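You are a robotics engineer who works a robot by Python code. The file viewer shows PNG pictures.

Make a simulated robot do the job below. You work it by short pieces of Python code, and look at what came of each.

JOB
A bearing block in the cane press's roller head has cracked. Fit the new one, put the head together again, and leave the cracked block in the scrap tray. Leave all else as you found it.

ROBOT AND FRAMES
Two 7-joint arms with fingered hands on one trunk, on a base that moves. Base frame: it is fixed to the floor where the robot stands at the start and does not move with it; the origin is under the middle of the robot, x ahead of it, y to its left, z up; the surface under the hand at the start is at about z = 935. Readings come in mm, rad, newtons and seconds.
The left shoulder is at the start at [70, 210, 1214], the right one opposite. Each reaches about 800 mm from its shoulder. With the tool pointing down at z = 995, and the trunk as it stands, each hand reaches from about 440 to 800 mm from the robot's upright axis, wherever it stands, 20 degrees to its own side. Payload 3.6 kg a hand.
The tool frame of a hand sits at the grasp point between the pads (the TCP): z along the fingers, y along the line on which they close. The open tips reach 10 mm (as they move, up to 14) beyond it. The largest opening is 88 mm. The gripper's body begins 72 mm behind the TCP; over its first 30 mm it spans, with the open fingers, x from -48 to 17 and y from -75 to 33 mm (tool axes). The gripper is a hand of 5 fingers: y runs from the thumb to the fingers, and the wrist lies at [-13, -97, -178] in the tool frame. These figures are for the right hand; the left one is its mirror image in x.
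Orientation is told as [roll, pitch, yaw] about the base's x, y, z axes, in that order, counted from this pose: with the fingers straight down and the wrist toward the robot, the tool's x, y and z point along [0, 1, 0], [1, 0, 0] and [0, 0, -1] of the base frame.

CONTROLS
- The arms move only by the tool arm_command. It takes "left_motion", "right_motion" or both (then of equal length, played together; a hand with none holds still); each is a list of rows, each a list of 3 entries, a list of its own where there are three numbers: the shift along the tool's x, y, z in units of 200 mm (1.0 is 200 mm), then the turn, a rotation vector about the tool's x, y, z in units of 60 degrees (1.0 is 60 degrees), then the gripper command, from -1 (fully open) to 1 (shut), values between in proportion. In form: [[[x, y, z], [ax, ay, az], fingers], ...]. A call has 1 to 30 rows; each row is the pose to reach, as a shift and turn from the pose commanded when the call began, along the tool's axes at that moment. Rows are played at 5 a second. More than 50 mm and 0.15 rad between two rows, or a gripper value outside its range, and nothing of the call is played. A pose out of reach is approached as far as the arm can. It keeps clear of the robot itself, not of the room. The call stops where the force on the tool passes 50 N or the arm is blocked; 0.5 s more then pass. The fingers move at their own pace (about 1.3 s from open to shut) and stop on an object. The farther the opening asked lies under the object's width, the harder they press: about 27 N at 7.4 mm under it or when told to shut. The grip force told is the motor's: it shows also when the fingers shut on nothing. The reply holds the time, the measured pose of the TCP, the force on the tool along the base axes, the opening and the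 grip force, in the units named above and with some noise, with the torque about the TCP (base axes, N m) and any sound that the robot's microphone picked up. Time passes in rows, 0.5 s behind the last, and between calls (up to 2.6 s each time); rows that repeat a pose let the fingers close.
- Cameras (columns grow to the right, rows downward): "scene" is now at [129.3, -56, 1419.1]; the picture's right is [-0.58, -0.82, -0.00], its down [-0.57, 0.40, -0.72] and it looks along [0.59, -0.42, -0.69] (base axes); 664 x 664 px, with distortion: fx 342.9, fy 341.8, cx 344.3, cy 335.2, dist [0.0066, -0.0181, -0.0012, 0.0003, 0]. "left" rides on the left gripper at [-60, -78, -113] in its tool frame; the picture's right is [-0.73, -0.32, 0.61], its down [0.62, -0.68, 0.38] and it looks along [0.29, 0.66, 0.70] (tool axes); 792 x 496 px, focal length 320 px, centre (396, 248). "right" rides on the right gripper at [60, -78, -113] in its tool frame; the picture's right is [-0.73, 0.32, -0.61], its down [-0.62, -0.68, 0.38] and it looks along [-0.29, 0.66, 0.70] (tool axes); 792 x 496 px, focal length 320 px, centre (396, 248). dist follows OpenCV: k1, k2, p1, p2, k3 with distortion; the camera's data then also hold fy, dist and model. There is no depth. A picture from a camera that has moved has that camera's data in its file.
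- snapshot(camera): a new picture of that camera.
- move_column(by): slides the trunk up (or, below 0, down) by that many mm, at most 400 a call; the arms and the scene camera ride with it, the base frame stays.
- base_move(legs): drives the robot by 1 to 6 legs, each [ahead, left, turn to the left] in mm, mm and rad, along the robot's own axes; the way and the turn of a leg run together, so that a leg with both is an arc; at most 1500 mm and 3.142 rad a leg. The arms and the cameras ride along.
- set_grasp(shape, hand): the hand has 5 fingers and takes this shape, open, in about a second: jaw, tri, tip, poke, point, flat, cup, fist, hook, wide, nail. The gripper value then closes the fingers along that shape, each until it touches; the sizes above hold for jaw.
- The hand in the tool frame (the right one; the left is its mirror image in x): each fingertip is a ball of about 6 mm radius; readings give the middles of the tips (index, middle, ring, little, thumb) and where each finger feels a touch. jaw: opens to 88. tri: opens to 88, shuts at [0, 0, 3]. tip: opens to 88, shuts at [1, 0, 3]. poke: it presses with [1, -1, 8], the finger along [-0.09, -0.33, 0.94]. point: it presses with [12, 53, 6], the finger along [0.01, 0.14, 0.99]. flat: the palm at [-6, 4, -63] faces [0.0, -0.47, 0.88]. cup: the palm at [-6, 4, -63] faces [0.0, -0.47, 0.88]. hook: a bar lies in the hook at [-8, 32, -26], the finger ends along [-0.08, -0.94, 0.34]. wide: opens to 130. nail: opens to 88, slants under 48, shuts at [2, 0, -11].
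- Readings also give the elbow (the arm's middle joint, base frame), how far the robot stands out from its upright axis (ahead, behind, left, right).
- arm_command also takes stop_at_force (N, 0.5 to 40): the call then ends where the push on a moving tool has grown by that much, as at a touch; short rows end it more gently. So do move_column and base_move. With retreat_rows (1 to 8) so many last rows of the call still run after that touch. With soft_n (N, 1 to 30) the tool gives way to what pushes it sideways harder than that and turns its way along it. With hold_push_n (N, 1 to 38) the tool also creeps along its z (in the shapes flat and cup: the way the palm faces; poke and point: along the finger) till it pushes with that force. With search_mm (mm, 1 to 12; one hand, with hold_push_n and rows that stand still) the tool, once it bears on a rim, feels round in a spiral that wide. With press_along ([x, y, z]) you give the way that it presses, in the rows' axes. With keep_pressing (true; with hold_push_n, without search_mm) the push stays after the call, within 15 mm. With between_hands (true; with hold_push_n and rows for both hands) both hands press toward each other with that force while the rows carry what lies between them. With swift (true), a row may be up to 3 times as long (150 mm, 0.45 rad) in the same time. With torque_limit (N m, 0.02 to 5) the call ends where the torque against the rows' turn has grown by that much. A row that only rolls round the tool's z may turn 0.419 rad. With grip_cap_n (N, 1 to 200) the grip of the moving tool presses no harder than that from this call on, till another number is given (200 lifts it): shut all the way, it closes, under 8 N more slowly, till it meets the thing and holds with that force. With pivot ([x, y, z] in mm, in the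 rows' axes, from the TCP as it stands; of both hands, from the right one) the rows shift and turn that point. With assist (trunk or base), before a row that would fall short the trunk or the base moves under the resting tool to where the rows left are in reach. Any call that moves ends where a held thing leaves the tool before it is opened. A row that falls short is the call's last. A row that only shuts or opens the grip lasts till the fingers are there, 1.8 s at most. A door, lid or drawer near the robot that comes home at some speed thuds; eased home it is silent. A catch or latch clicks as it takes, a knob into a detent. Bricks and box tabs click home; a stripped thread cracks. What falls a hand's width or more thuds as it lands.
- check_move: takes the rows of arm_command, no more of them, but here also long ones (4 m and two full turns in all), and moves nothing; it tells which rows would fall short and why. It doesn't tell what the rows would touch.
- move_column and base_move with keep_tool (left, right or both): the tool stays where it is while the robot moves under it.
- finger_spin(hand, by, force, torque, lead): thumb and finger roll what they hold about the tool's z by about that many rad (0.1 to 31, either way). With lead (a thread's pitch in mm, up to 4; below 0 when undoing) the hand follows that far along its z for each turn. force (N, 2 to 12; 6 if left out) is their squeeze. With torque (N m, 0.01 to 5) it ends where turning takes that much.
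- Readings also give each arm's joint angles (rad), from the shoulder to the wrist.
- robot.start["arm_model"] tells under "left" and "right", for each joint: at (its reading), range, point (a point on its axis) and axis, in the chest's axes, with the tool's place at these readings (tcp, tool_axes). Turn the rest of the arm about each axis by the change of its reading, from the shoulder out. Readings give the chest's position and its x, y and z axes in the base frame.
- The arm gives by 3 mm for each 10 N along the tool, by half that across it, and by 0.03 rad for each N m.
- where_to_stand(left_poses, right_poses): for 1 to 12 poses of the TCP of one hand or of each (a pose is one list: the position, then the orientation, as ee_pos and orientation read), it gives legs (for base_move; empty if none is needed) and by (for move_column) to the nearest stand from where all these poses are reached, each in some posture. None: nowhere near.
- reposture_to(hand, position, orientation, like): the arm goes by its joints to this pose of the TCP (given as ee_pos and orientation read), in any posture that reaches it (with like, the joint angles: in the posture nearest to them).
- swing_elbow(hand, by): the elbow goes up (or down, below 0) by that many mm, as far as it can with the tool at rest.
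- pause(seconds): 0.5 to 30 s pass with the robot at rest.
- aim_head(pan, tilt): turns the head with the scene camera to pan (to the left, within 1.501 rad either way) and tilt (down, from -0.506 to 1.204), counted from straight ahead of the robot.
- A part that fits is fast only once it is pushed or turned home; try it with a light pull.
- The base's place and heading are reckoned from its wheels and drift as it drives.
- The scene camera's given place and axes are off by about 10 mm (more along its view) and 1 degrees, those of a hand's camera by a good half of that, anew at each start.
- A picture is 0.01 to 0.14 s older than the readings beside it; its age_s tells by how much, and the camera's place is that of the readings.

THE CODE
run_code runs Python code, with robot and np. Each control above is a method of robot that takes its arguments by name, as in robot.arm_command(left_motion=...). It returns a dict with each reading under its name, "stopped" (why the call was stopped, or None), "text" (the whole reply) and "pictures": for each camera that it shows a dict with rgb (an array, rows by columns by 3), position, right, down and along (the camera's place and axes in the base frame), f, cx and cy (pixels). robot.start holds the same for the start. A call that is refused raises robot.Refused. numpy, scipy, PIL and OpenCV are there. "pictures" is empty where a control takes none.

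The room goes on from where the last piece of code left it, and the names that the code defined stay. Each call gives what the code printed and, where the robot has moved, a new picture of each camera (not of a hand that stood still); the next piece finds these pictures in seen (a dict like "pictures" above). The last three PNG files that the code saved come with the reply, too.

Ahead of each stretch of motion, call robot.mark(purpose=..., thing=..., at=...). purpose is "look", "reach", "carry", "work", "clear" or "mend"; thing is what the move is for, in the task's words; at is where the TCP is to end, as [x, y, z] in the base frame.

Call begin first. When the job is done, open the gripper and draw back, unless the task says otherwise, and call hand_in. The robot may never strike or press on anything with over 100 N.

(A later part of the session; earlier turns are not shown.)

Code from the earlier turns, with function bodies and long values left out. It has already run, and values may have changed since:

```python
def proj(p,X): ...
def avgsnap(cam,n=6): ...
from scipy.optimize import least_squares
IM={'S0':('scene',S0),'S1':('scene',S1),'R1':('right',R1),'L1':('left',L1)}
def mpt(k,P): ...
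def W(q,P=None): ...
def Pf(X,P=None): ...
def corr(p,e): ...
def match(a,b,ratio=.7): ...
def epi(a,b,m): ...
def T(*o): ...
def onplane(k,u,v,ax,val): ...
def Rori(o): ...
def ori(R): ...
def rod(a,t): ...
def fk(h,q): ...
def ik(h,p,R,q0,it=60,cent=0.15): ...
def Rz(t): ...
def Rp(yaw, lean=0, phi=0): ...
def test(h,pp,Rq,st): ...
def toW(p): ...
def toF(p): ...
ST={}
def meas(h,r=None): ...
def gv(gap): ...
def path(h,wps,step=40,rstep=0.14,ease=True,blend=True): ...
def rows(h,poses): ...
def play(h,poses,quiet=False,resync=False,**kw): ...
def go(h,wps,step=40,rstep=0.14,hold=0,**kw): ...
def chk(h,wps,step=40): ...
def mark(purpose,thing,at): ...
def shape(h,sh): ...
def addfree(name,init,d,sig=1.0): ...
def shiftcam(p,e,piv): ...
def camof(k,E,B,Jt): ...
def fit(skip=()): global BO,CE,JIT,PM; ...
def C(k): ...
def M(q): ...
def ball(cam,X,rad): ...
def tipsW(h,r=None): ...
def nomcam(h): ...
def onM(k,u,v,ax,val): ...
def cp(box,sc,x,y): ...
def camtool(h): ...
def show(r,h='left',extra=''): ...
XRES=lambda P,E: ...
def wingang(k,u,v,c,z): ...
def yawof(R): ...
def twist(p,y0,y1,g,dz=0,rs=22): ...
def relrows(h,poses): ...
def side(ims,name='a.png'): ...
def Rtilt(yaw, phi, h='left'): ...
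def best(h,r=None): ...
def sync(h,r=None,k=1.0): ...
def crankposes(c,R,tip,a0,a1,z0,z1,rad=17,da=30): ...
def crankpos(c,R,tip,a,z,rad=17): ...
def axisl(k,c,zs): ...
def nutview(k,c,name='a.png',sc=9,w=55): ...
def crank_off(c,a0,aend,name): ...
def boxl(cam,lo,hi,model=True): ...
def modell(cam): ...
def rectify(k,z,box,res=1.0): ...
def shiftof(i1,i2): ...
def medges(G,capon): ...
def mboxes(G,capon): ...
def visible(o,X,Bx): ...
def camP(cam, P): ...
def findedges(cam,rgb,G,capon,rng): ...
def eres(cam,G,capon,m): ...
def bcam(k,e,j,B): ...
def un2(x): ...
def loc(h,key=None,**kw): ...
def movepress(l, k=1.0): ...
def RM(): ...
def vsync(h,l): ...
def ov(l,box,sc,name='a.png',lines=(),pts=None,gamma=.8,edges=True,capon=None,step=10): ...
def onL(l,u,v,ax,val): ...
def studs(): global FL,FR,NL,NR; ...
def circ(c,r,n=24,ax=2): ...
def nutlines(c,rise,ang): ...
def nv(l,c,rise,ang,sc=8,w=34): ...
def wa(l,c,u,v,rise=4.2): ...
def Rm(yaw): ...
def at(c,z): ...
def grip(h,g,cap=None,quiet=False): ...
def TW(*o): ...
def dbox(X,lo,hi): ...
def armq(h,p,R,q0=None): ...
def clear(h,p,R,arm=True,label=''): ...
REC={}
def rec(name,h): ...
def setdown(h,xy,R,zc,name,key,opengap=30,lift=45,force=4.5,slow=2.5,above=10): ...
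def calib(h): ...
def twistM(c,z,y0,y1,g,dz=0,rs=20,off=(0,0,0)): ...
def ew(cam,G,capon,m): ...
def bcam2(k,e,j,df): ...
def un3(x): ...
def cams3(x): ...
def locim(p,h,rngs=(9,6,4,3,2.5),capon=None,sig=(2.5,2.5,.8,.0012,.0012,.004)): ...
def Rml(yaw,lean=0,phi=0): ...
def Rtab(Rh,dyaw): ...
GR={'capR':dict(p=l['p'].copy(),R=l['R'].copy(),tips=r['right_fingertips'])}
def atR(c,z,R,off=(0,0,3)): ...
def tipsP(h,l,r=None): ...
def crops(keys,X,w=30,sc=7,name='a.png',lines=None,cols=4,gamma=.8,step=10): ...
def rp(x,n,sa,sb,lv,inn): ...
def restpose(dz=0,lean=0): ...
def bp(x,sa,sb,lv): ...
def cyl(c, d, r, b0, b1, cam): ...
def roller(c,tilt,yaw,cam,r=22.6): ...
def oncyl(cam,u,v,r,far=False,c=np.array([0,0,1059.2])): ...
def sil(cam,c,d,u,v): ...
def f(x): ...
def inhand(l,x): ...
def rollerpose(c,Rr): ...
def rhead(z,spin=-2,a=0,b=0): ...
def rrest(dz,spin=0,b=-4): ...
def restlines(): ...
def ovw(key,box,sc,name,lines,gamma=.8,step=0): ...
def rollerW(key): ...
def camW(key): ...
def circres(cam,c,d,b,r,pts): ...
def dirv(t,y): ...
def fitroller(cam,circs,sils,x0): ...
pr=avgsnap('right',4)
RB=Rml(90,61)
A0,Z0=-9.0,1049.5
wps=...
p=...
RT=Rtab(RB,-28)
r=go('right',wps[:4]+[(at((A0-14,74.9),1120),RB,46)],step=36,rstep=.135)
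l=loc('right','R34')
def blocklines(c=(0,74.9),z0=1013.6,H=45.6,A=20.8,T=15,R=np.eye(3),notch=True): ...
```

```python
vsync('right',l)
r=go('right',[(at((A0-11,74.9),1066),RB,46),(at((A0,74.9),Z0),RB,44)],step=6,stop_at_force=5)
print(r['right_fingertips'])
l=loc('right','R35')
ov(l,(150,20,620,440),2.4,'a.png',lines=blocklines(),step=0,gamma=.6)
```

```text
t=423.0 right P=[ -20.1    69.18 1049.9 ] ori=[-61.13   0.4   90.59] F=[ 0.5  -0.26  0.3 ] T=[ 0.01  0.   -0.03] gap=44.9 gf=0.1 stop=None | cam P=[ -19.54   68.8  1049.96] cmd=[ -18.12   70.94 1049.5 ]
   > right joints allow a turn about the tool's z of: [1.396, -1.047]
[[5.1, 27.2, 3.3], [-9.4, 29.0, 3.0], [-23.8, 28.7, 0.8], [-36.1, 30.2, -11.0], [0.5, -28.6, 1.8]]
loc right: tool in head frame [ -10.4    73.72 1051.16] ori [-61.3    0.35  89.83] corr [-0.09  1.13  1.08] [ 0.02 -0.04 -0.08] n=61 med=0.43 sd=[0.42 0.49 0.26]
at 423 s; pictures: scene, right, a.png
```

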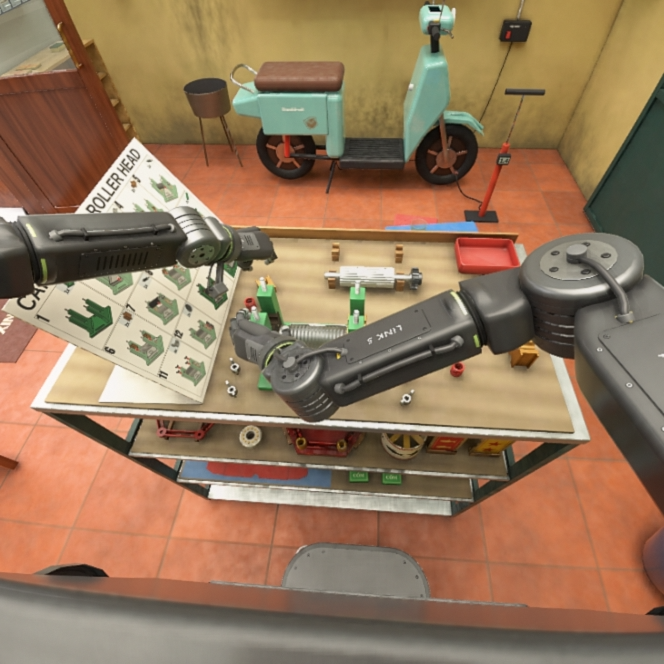

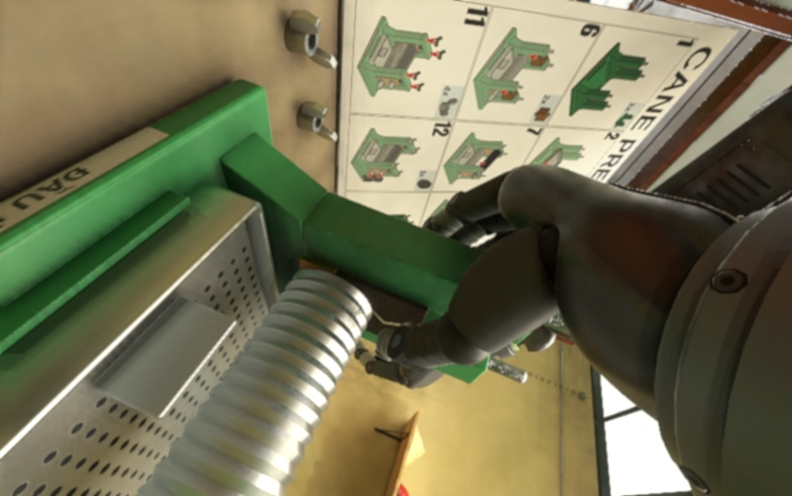

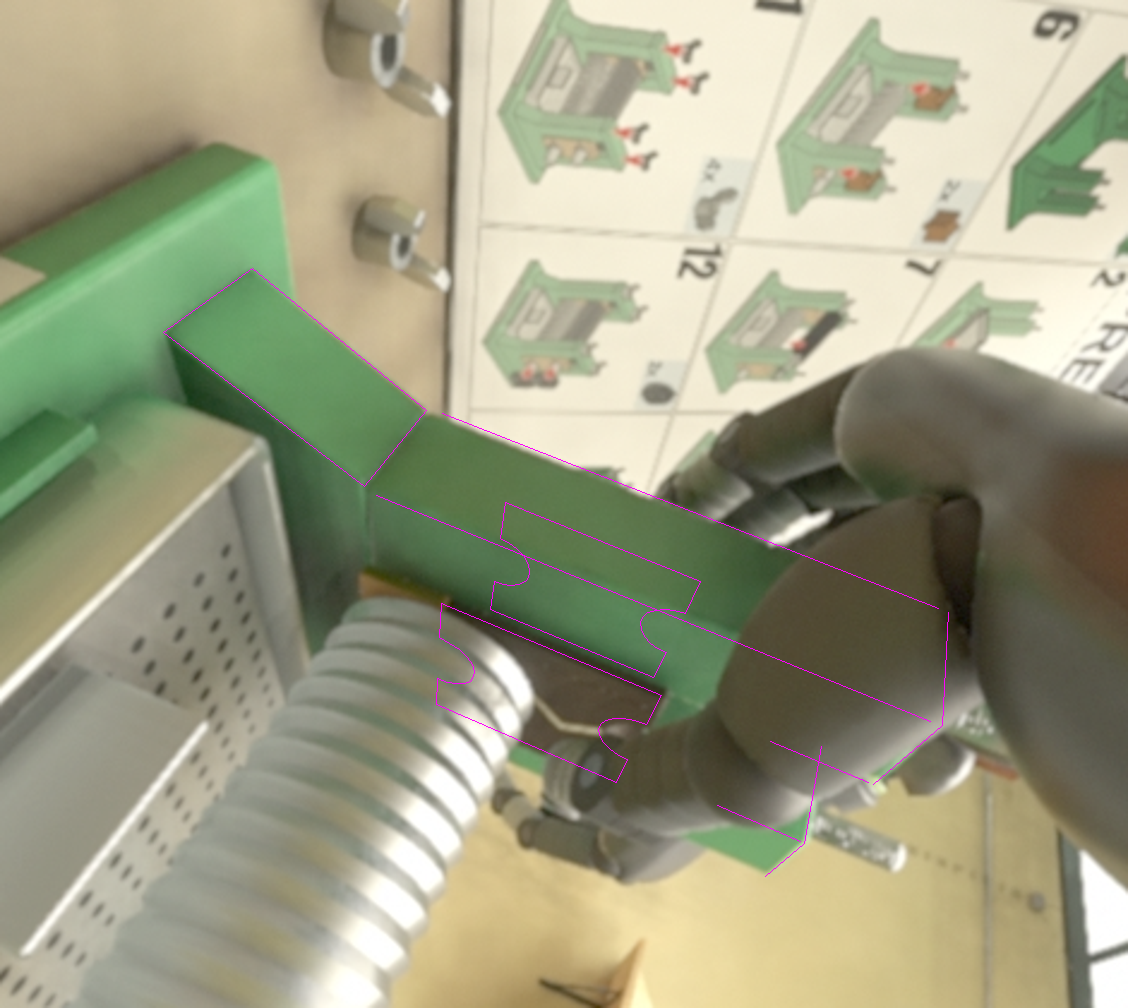

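```python
vsync('right',l)
r=go('right',[(at((A0,74.9),Z0-0.5),RB,38)],step=3,quiet=True)
r=grip('right',18,15)
l=loc('right','R36')
```

```text
t=425.2 right P=[ -18.5   70.1 1048.7] ori=[-61.02  -0.06  91.05] F=[ 0.27 -2.54  0.9 ] T=[ 0.09 -0.    0.01] gap=25.7 gf=15.0 stop=None | cam P=[ -16.81   69.66 1047.91] cmd=[ -18.12   70.94 1049.  ]
   > left_mean force: [-0.17, 0.06, -0.06]
   > right_mean force: [-0.26, -0.77, 0.05]
   > right_touch: [[6.1, 16.9, 3.7], [-5.8, 16.7, 4.5], -, -, [-0.1, -15.6, 2.0]]
   > right joints allow a turn about the tool's z of: [1.396, -1.047]
[[5.5, 19.3, 2.6], [-10.4, 18.5, 3.0], [-23.6, 15.1, 1.9], [-35.2, 16.9, -10.1], [0.1, -19.1, 1.5]]
loc right: tool in head frame [  -8.27   74.41 1049.14] ori [-61.04  -0.17  90.38] corr [-0.62  0.87  1.11] [ 0.02 -0.04 -0.03] n=74 med=0.43 sd=[0.39 0.49 0.27]
at 425 s; pictures: scene, right
```

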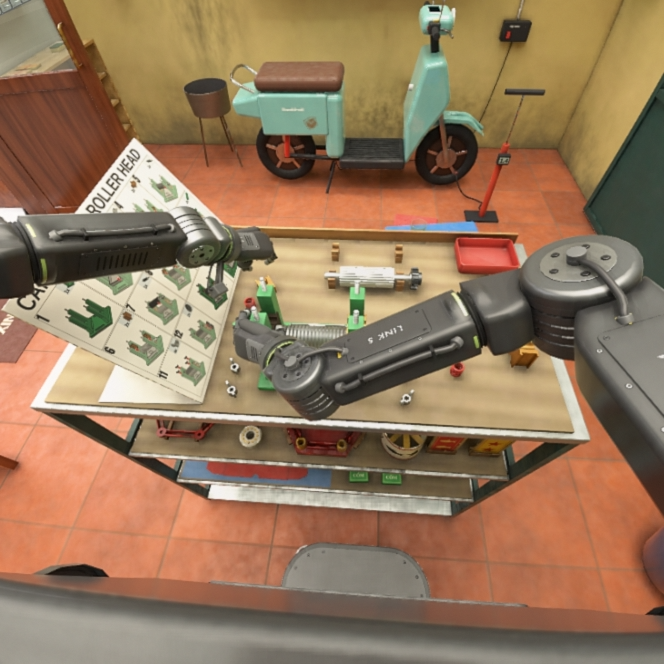

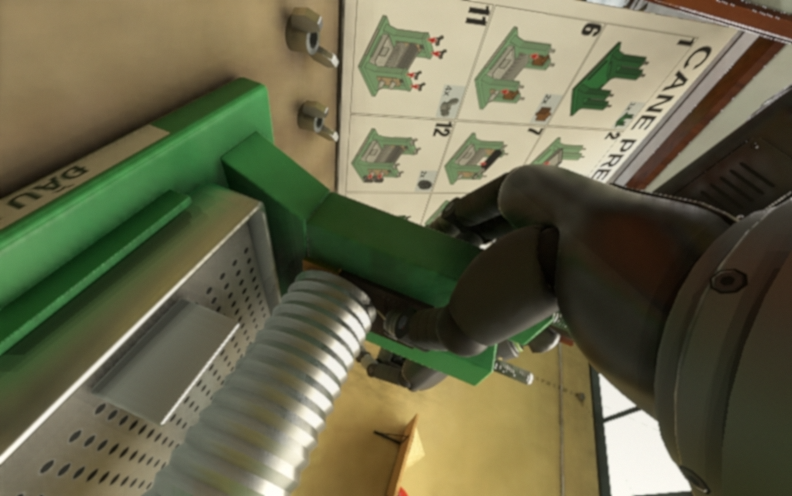

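```python
GR['mid']=dict(p=l['p'].copy(),R=l['R'].copy(),tips=r['right_fingertips'])
mark('carry','cracked bearing block',[275,-360,983])
p=ST['right']['p'].copy()
r=go('right',[(p+[0,0.3,102],None,None)],step=5,stop_at_force=9)
print(r['right_fingertips'])
l=loc('right','R37')
ov(l,(150,20,620,440),2.4,'a.png',lines=blocklines(c=(l['p'][0]+8.27,l['p'][1]+0.5),z0=1013.6+l['p'][2]-1049.1),step=0,gamma=.6)
```

```text
t=430.2 right P=[ -18.85   69.88 1151.1 ] ori=[-60.85  -0.06  91.05] F=[-0.25  0.45 -3.6 ] T=[-0.03  0.01  0.01] gap=24.2 gf=15.1 stop=None | cam P=[ -17.39   69.56 1149.75] cmd=[ -18.12   71.24 1151.  ]
   > right_touch: [[5.1, 18.9, 4.0], [-6.7, 18.6, -0.3], -, -, [-0.2, -14.3, 1.8]]
   > right joints allow a turn about the tool's z of: [1.396, -1.396]
[[4.4, 21.1, 4.4], [-9.2, 18.1, 3.1], [-23.6, 15.1, 1.9], [-35.2, 16.9, -10.1], [-0.3, -16.8, 2.1]]
loc right: tool in head frame [  -7.68   74.25 1150.23] ori [-60.88  -0.08  90.37] corr [0.34 1.11 0.48] [ 0.05  0.03 -0.16] n=136 med=0.57 sd=[0.4  0.44 0.23]
at 430 s; pictures: scene, right, a.png
```

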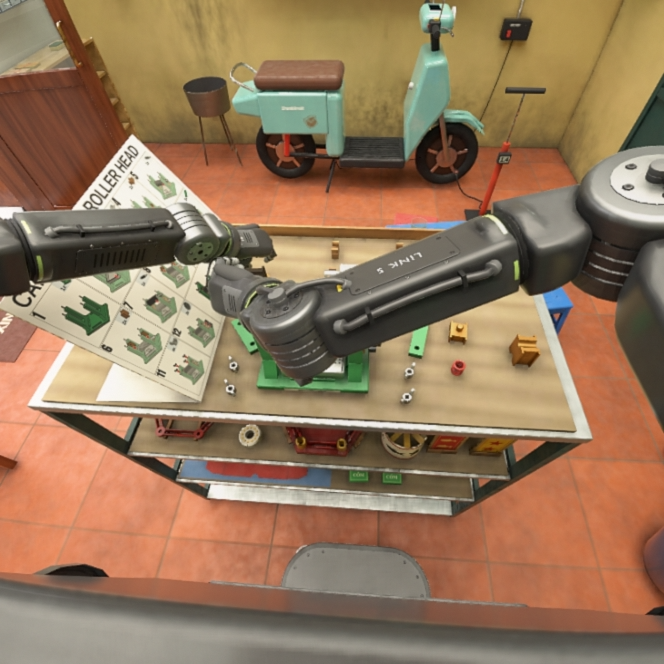

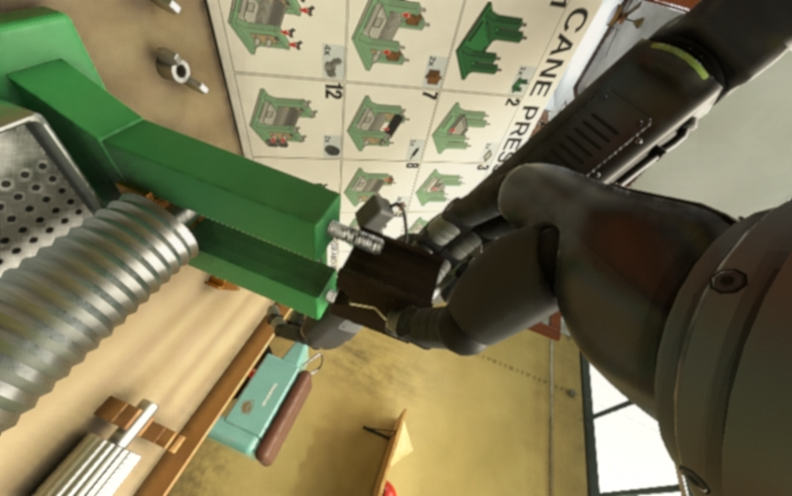

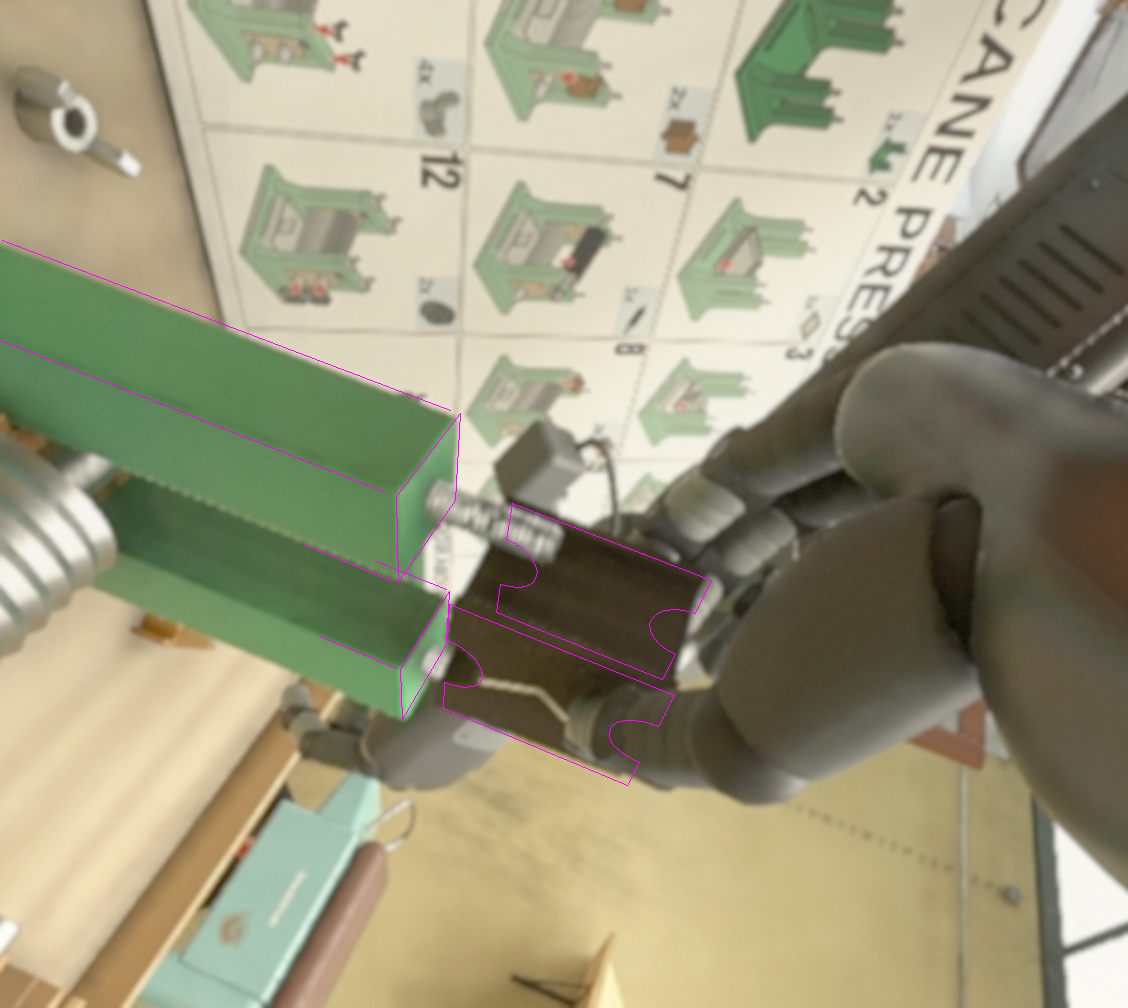

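```python
vsync('right',l)
r=go('right',[((-17,62,1175),RB,None),((45,-30,1195),Rtab(RB,-8),None),((195,-270,1130),RT,None),((270,-358,1045),RT,None),((273,-361,1003),RT,None)],step=34)
print(r['right_fingertips'])
pr=avgsnap('right',2);IM['R38']=('right',pr)
TR=[[(236,-301,973),(324,-301,973),(324,-430,973),(236,-430,973),(236,-301,973)]]
ovw('R38',(100,0,640,496),2,'a.png',TR)
```

```text
t=435.8 right P=[ 272.42 -359.92 1000.9 ] ori=[-60.79  -0.06  62.34] F=[ 0.48  0.47 -3.1 ] T=[0.01 0.01 0.01] gap=24.1 gf=15.3 stop=None | cam P=[ 273.07 -359.44 1000.18] cmd=[ 273. -361. 1003.]
   > right_touch: [[6.1, 17.3, 3.6], [-5.3, 18.9, -2.4], -, -, [1.8, -12.7, 2.1]]
   > right joints allow a turn about the tool's z of: [0.349, -0.524]
[[5.8, 20.7, 4.4], [-8.8, 17.1, 2.7], [-23.6, 15.1, 1.9], [-35.2, 16.9, -10.1], [1.9, -16.6, 1.6]]
at 436 s; pictures: scene, right, a.png
```

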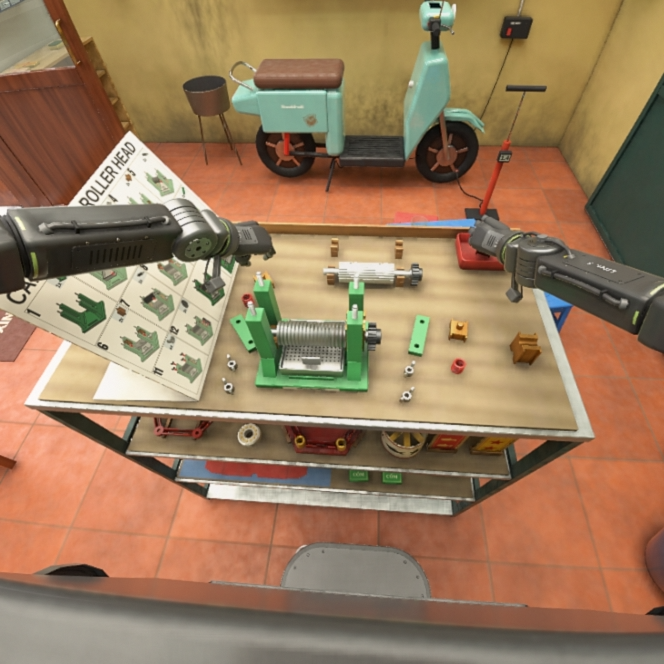

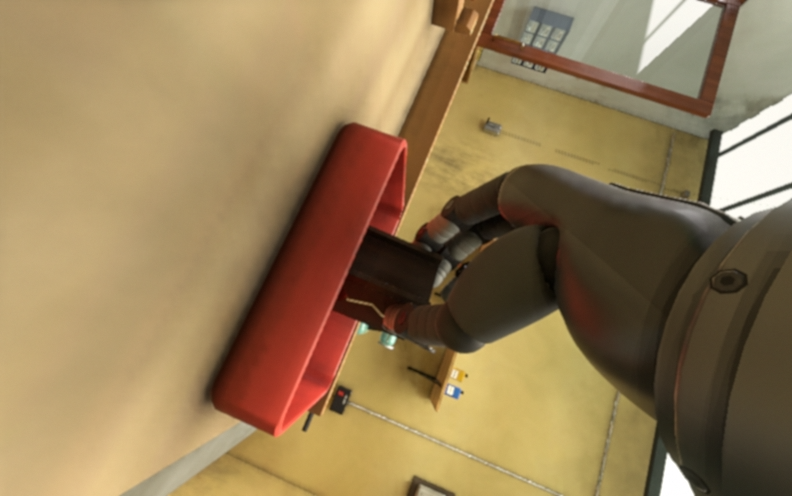

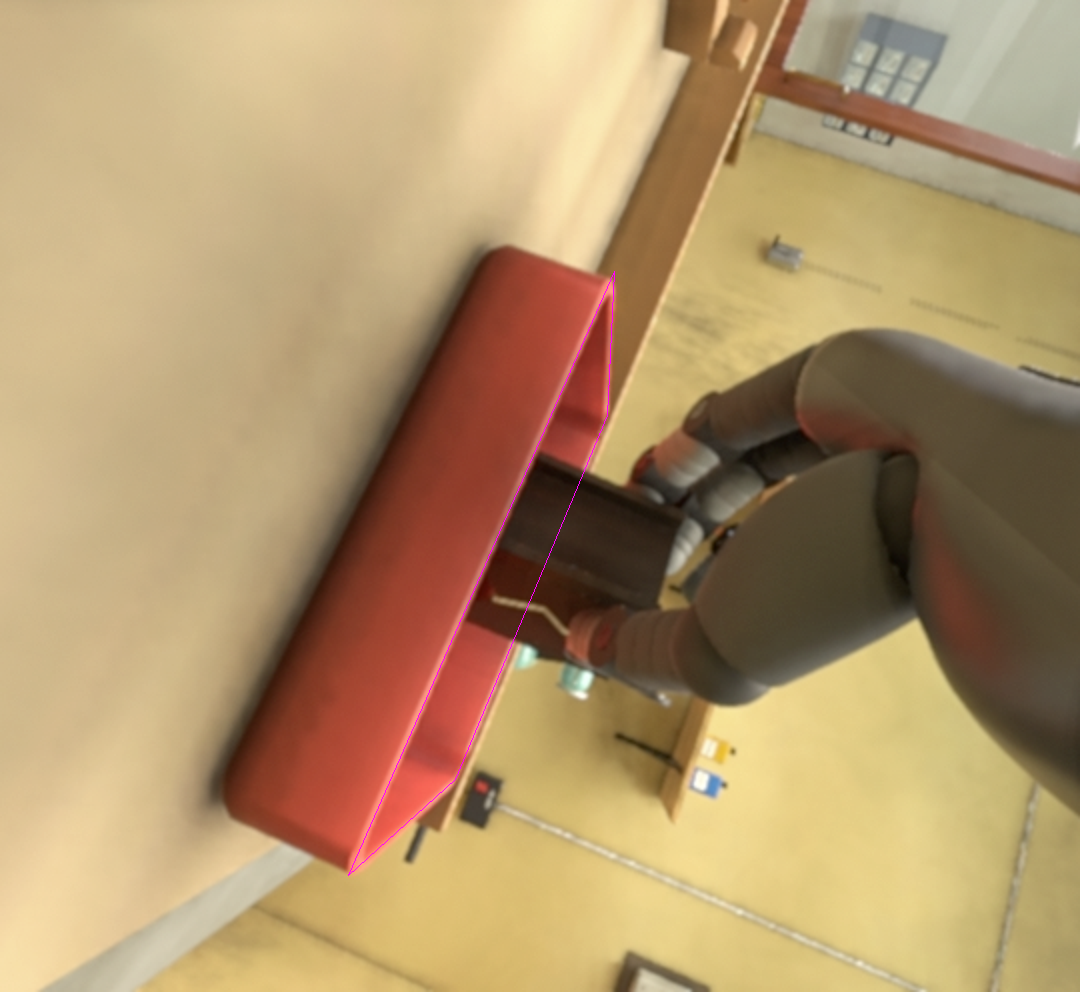

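```python
r=setdown('right',(273,-361),RT,982,'cracked bearing block','cracked',opengap=46,lift=50,force=4.5)
print(REC.get('cracked',{}).get('p'))
```

```text
t=438.4 right P=[ 271.79 -361.27  985.1 ] ori=[-60.91  -0.06  62.34] F=[-0.04 -0.22 -1.4 ] T=[-0.03 -0.03  0.01] gap=24.7 gf=14.3 stop=stopped in row 10 (right hand): the force on the tool changed by as much as was asked; the commanded pose now lies on the row's line, as far along as the tool got | cam P=[ 271.73 -360.12  986.25] cmd=[ 271.76 -360.69  985.68]
   > right_touch: [[5.4, 18.0, 3.0], [-5.9, 16.8, 4.8], -, -, [0.3, -12.4, 2.1]]
   > right joints allow a turn about the tool's z of: [0.349, -0.524]
   > stopped in row 10 (right hand): the force on the tool changed by as much as was asked; the commanded pose now lies on the row's line, as far along as the tool got
[ 271.76 -360.69  985.68]
at 441 s; pictures: scene, right
```

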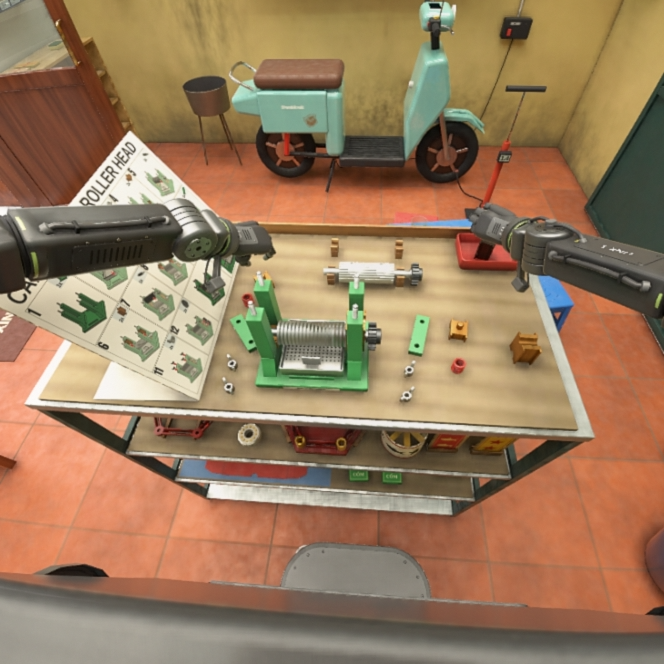

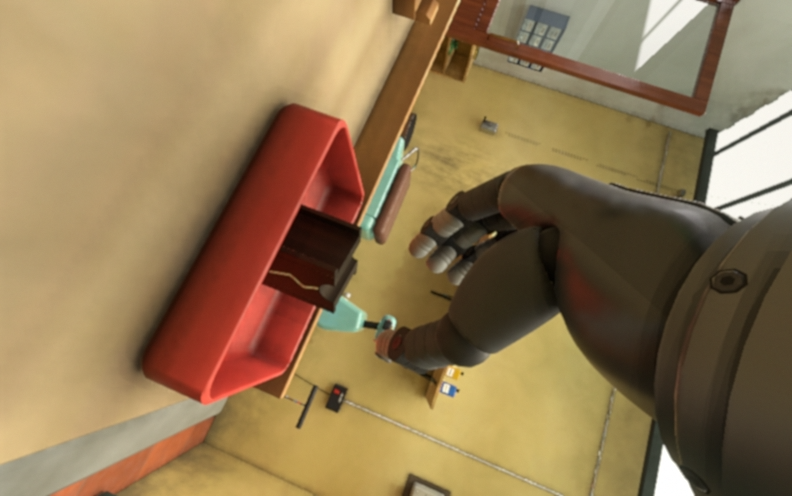

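```python
NB=np.array([12.3,-387.0]);nyaw=-1.8
def nbpose(c,yaw,da=0,dz=0): 
    Rzz=Rz(np.radians(yaw));return np.array([c[0],c[1],944.5+35.5+dz])+Rzz@np.array([-8.3+da,0,0]),Rzz@Rp(90,61)
mark('reach','new bearing block',nbpose(NB,nyaw)[0])
wps=[((215,-368,1062),Rtab(RB,-22),48),((40,-386,1050),nbpose(NB,nyaw)[1],50),(*nbpose(NB,nyaw,-10,32),50)]
chk('right',wps+[(*nbpose(NB,nyaw),46)])
r=go('right',wps,step=36)
pr=avgsnap('right',4);IM['R39']=('right',pr)
ovw('R39',(230,150,480,400),4.5,'a.png',blocklines(NB,944.5,R=Rz(np.radians(nyaw))),step=10,gamma=.7)
```

```text
every row is in reach
right fingertips at the last pose, as now bent (base frame): [[417.0, -527.0, 974.0], [424.0, -529.0, 986.0], [429.0, -530.0, 999.0], [426.0, -528.0, 1015.0], [399.0, -583.0, 979.0]]
t=443.9 right P=[  -5.71 -386.73 1011.5 ] ori=[-60.91  -0.17  88.41] F=[-0.51 -0.05  0.  ] T=[-0.   -0.03  0.  ] gap=48.3 gf=0.0 stop=None | cam P=[  -4.99 -385.65 1012.43] cmd=[  -5.99 -386.43 1012.  ]
   > right joints allow a turn about the tool's z of: [1.92, 0.0]
at 444 s; pictures: scene, right, a.png
```

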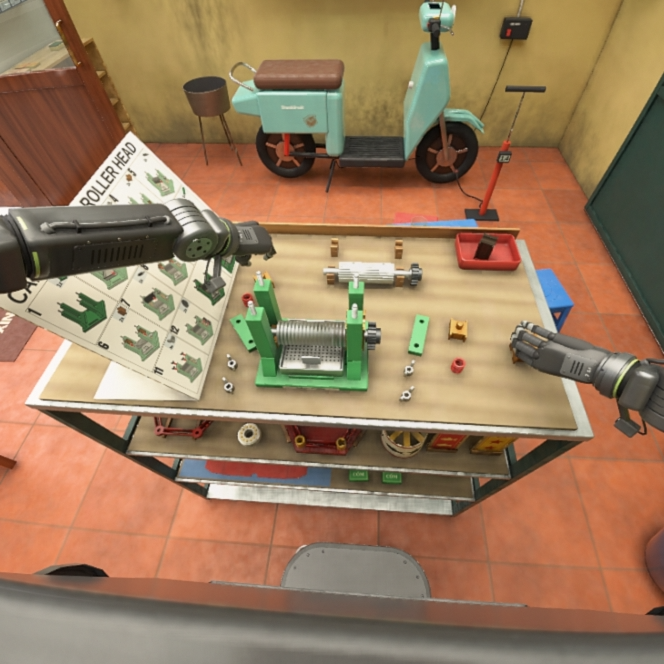

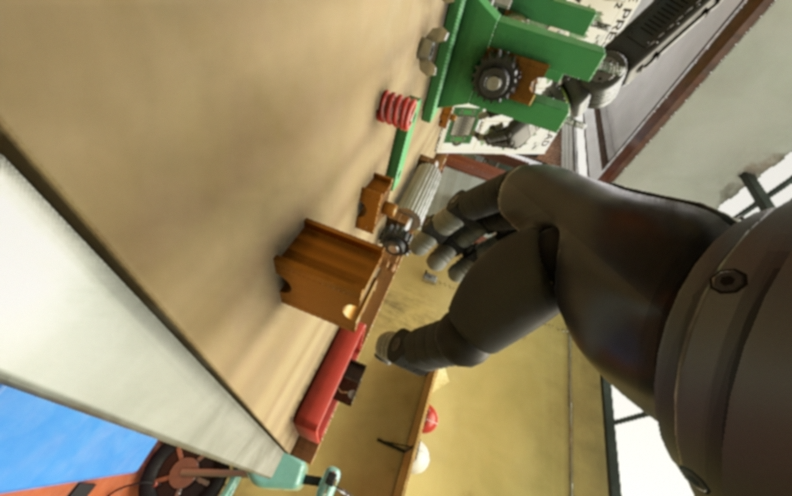

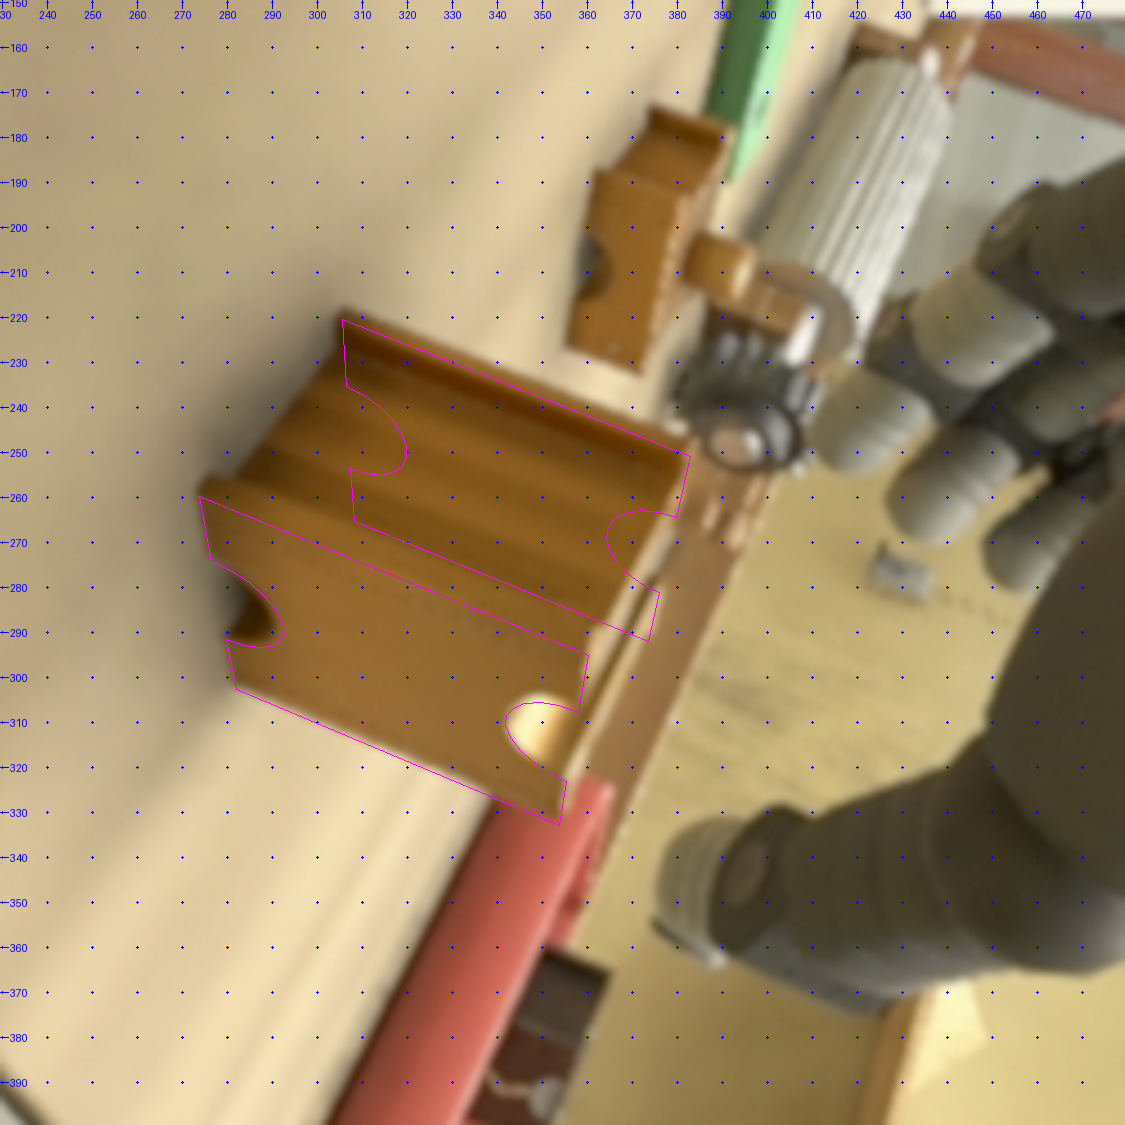

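```python
cw=camW('R39')
ob=[(-1,1,0,305.5,217.3),(-1,1,1,383,247.5),(-1,-1,0,273.7,259),(-1,-1,1,360,294),(1,-1,0,282,302),(1,-1,1,353.5,332)]
def f(x): return np.concatenate([proj(cw,[bp(x,sa,sb,lv)])[0]-[u,v] for sa,sb,lv,u,v in ob]+[[(x[6]-944.5)/1.0,(x[5]-45.6)/.1,(x[3]-20.8)/.3,(x[2]-np.radians(-1.8))/.02]])
o=least_squares(f,[12.3,-387,-.03,20.8,15.5,45.6,944.5]);print(o.x,np.degrees(o.x[2]),o.fun.round(1))
NB=o.x[:2];nyaw=np.degrees(o.x[2]);zb=o.x[6]
p,R=camtool('right');ST['right']['p']=p;ST['right']['R']=R
pg,Rg=nbpose(NB,nyaw,0,zb-944.5-0.7)
r=go('right',[(pg+[-2,0,10],Rg,46),(pg,Rg,40)],step=6,stop_at_force=5)
if not r['stopped']: r=grip('right',16,18)
pr=avgsnap('right',4);IM['R40']=('right',pr)
ovw('R40',(270,150,520,400),4.5,'a.png',blocklines(NB,zb,T=o.x[4],R=Rz(np.radians(nyaw))),step=10,gamma=.7)
```

```text
[  11.62 -386.17   -0.03   20.88   15.67   45.59  944.18] -1.5124690482180951 [ 0.7  0.4  0.5  0.5 -0.6 -0.4 -0.2  0.  -0.3 -0.3  0.  -0.2 -0.3 -0.1  0.3  0.3]
t=446.0 right P=[   3.14 -388.88  979.1 ] ori=[-60.68   0.29  88.53] F=[-0.69  0.52 -0.7 ] T=[ 0.04 -0.01 -0.01] gap=40.4 gf=0.0 stop=None | cam P=[   2.47 -388.25  979.45] cmd=[   3.32 -385.95  978.98]
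   > right joints allow a turn about the tool's z of: [2.094, 0.0]
t=447.7 right P=[   2.51 -388.56  979.3 ] ori=[-60.68   0.29  88.47] F=[-0.4  -1.38  0.4 ] T=[ 0.05 -0.03  0.01] gap=25.8 gf=17.9 stop=None | cam P=[   2.34 -387.71  979.66] cmd=[   3.32 -385.95  978.98]
   > left_mean force: [0.09, 0.07, 0.06]
   > right_mean force: [-0.22, -0.51, 0.08]
   > right_touch: [[4.7, 17.9, 3.1], [-6.5, 16.7, 7.8], -, -, [0.0, -14.0, 1.3]]
   > right joints allow a turn about the tool's z of: [2.094, 0.0]
[[4.6, 21.0, 2.8], [-9.9, 18.9, 3.6], [-23.7, 14.7, 0.5], [-34.5, 16.6, -9.6], [-0.5, -17.8, 1.6]]
at 448 s; pictures: scene, right, a.png
```

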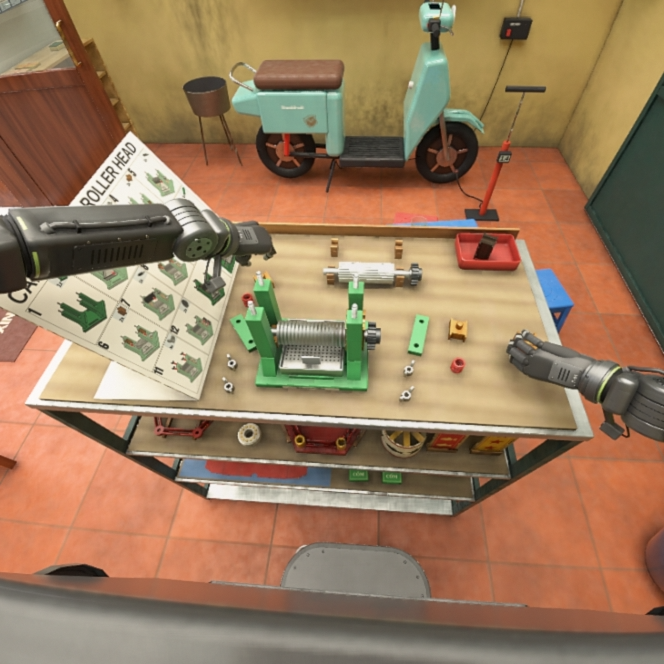

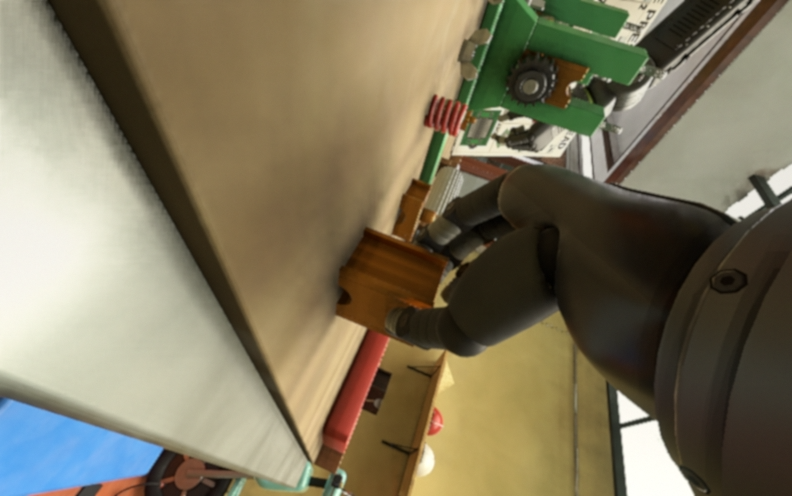

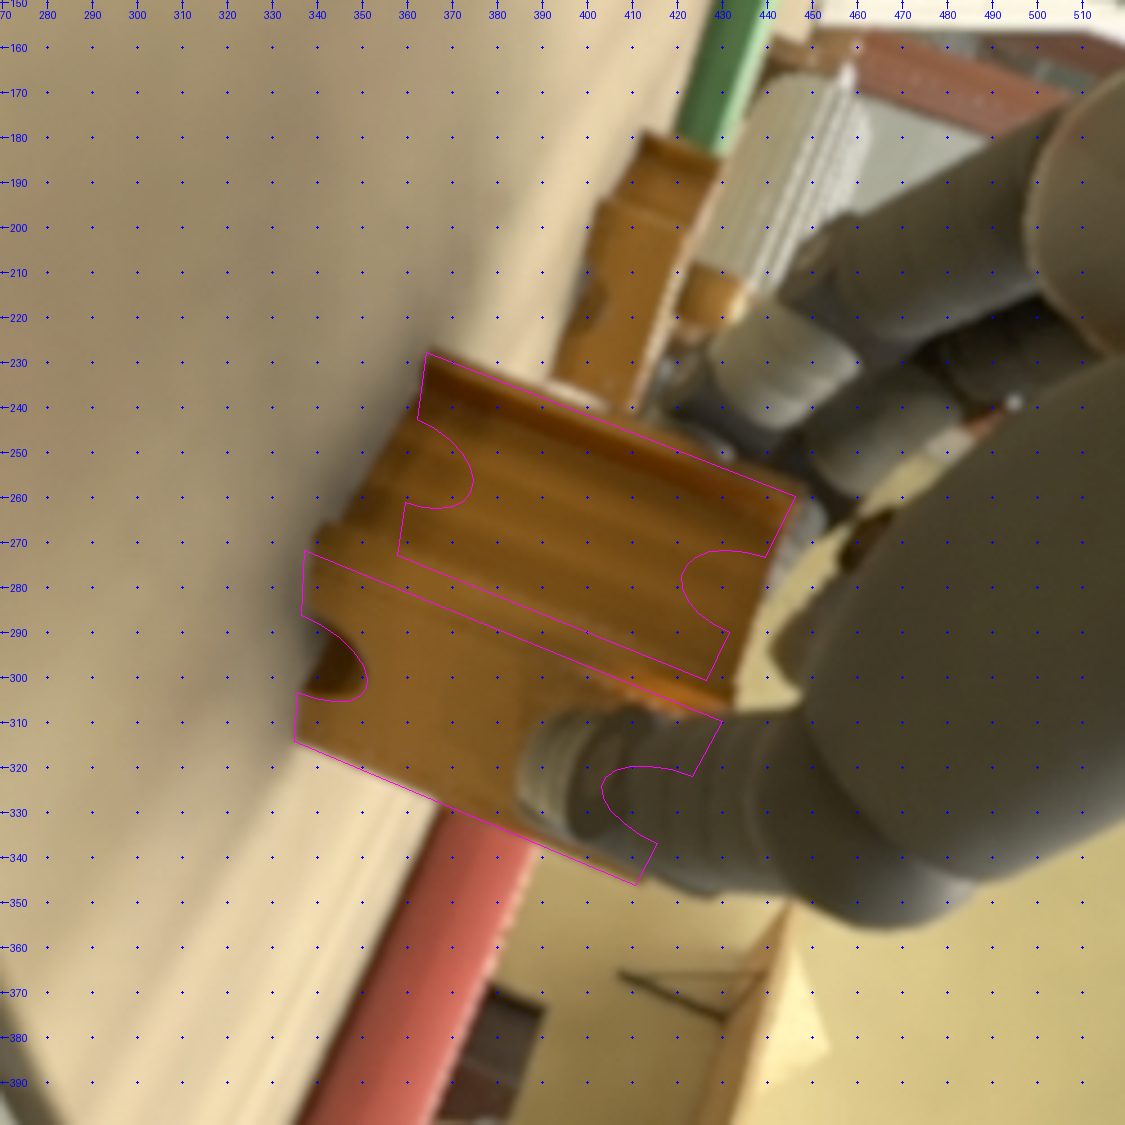

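```python
mark('carry','new bearing block',at((-8.3,74.9),1049))
p=ST['right']['p']
r=go('right',[(p+[0,2,50],None,None),((-3,-320,1140),RB,None),((-12,-140,1190),RB,None),(at((-8.8,45),1188),RB,None),(at((-8.8,73.5),1174),RB,None),(at((-8.8,73.5),1148),RB,None)],step=30)
print(r['right_fingertips'])
pr=avgsnap('right',6);IM['R41']=('right',pr);l=locim(pr,'right');print(l['p'],np.degrees(ori(l['R'])),l['n'],l['med'],l['sd'][:3])
ov(l,(290,170,480,370),5.5,'a.png',lines=blocklines(c=(l['p'][0]+9.2,l['p'][1]+1.6),z0=l['p'][2]-35.4,T=15.7),step=10,gamma=.65)
```

```text
t=454.2 right P=[ -20.93   66.82 1146.9 ] ori=[-60.73   0.52  90.82] F=[ 0.47 -0.17 -4.  ] T=[0.02 0.04 0.02] gap=23.7 gf=17.7 stop=None | cam P=[ -19.36   69.93 1144.21] cmd=[ -17.91   69.54 1148.  ]
   > right_touch: [[4.6, 18.8, 2.9], [-6.2, 19.6, -3.3], -, -, [1.0, -12.1, 2.2]]
   > right joints allow a turn about the tool's z of: [1.396, -1.745]
[[4.7, 21.6, 4.4], [-8.3, 15.3, 1.7], [-23.7, 14.7, 0.5], [-34.5, 16.6, -9.6], [1.5, -15.9, 1.5]]
[  -8.77   73.19 1145.28] [-60.77   0.31  90.  ] 126 0.637116959501892 [0.41 0.45 0.24]
at 454 s; pictures: scene, right, a.png
```

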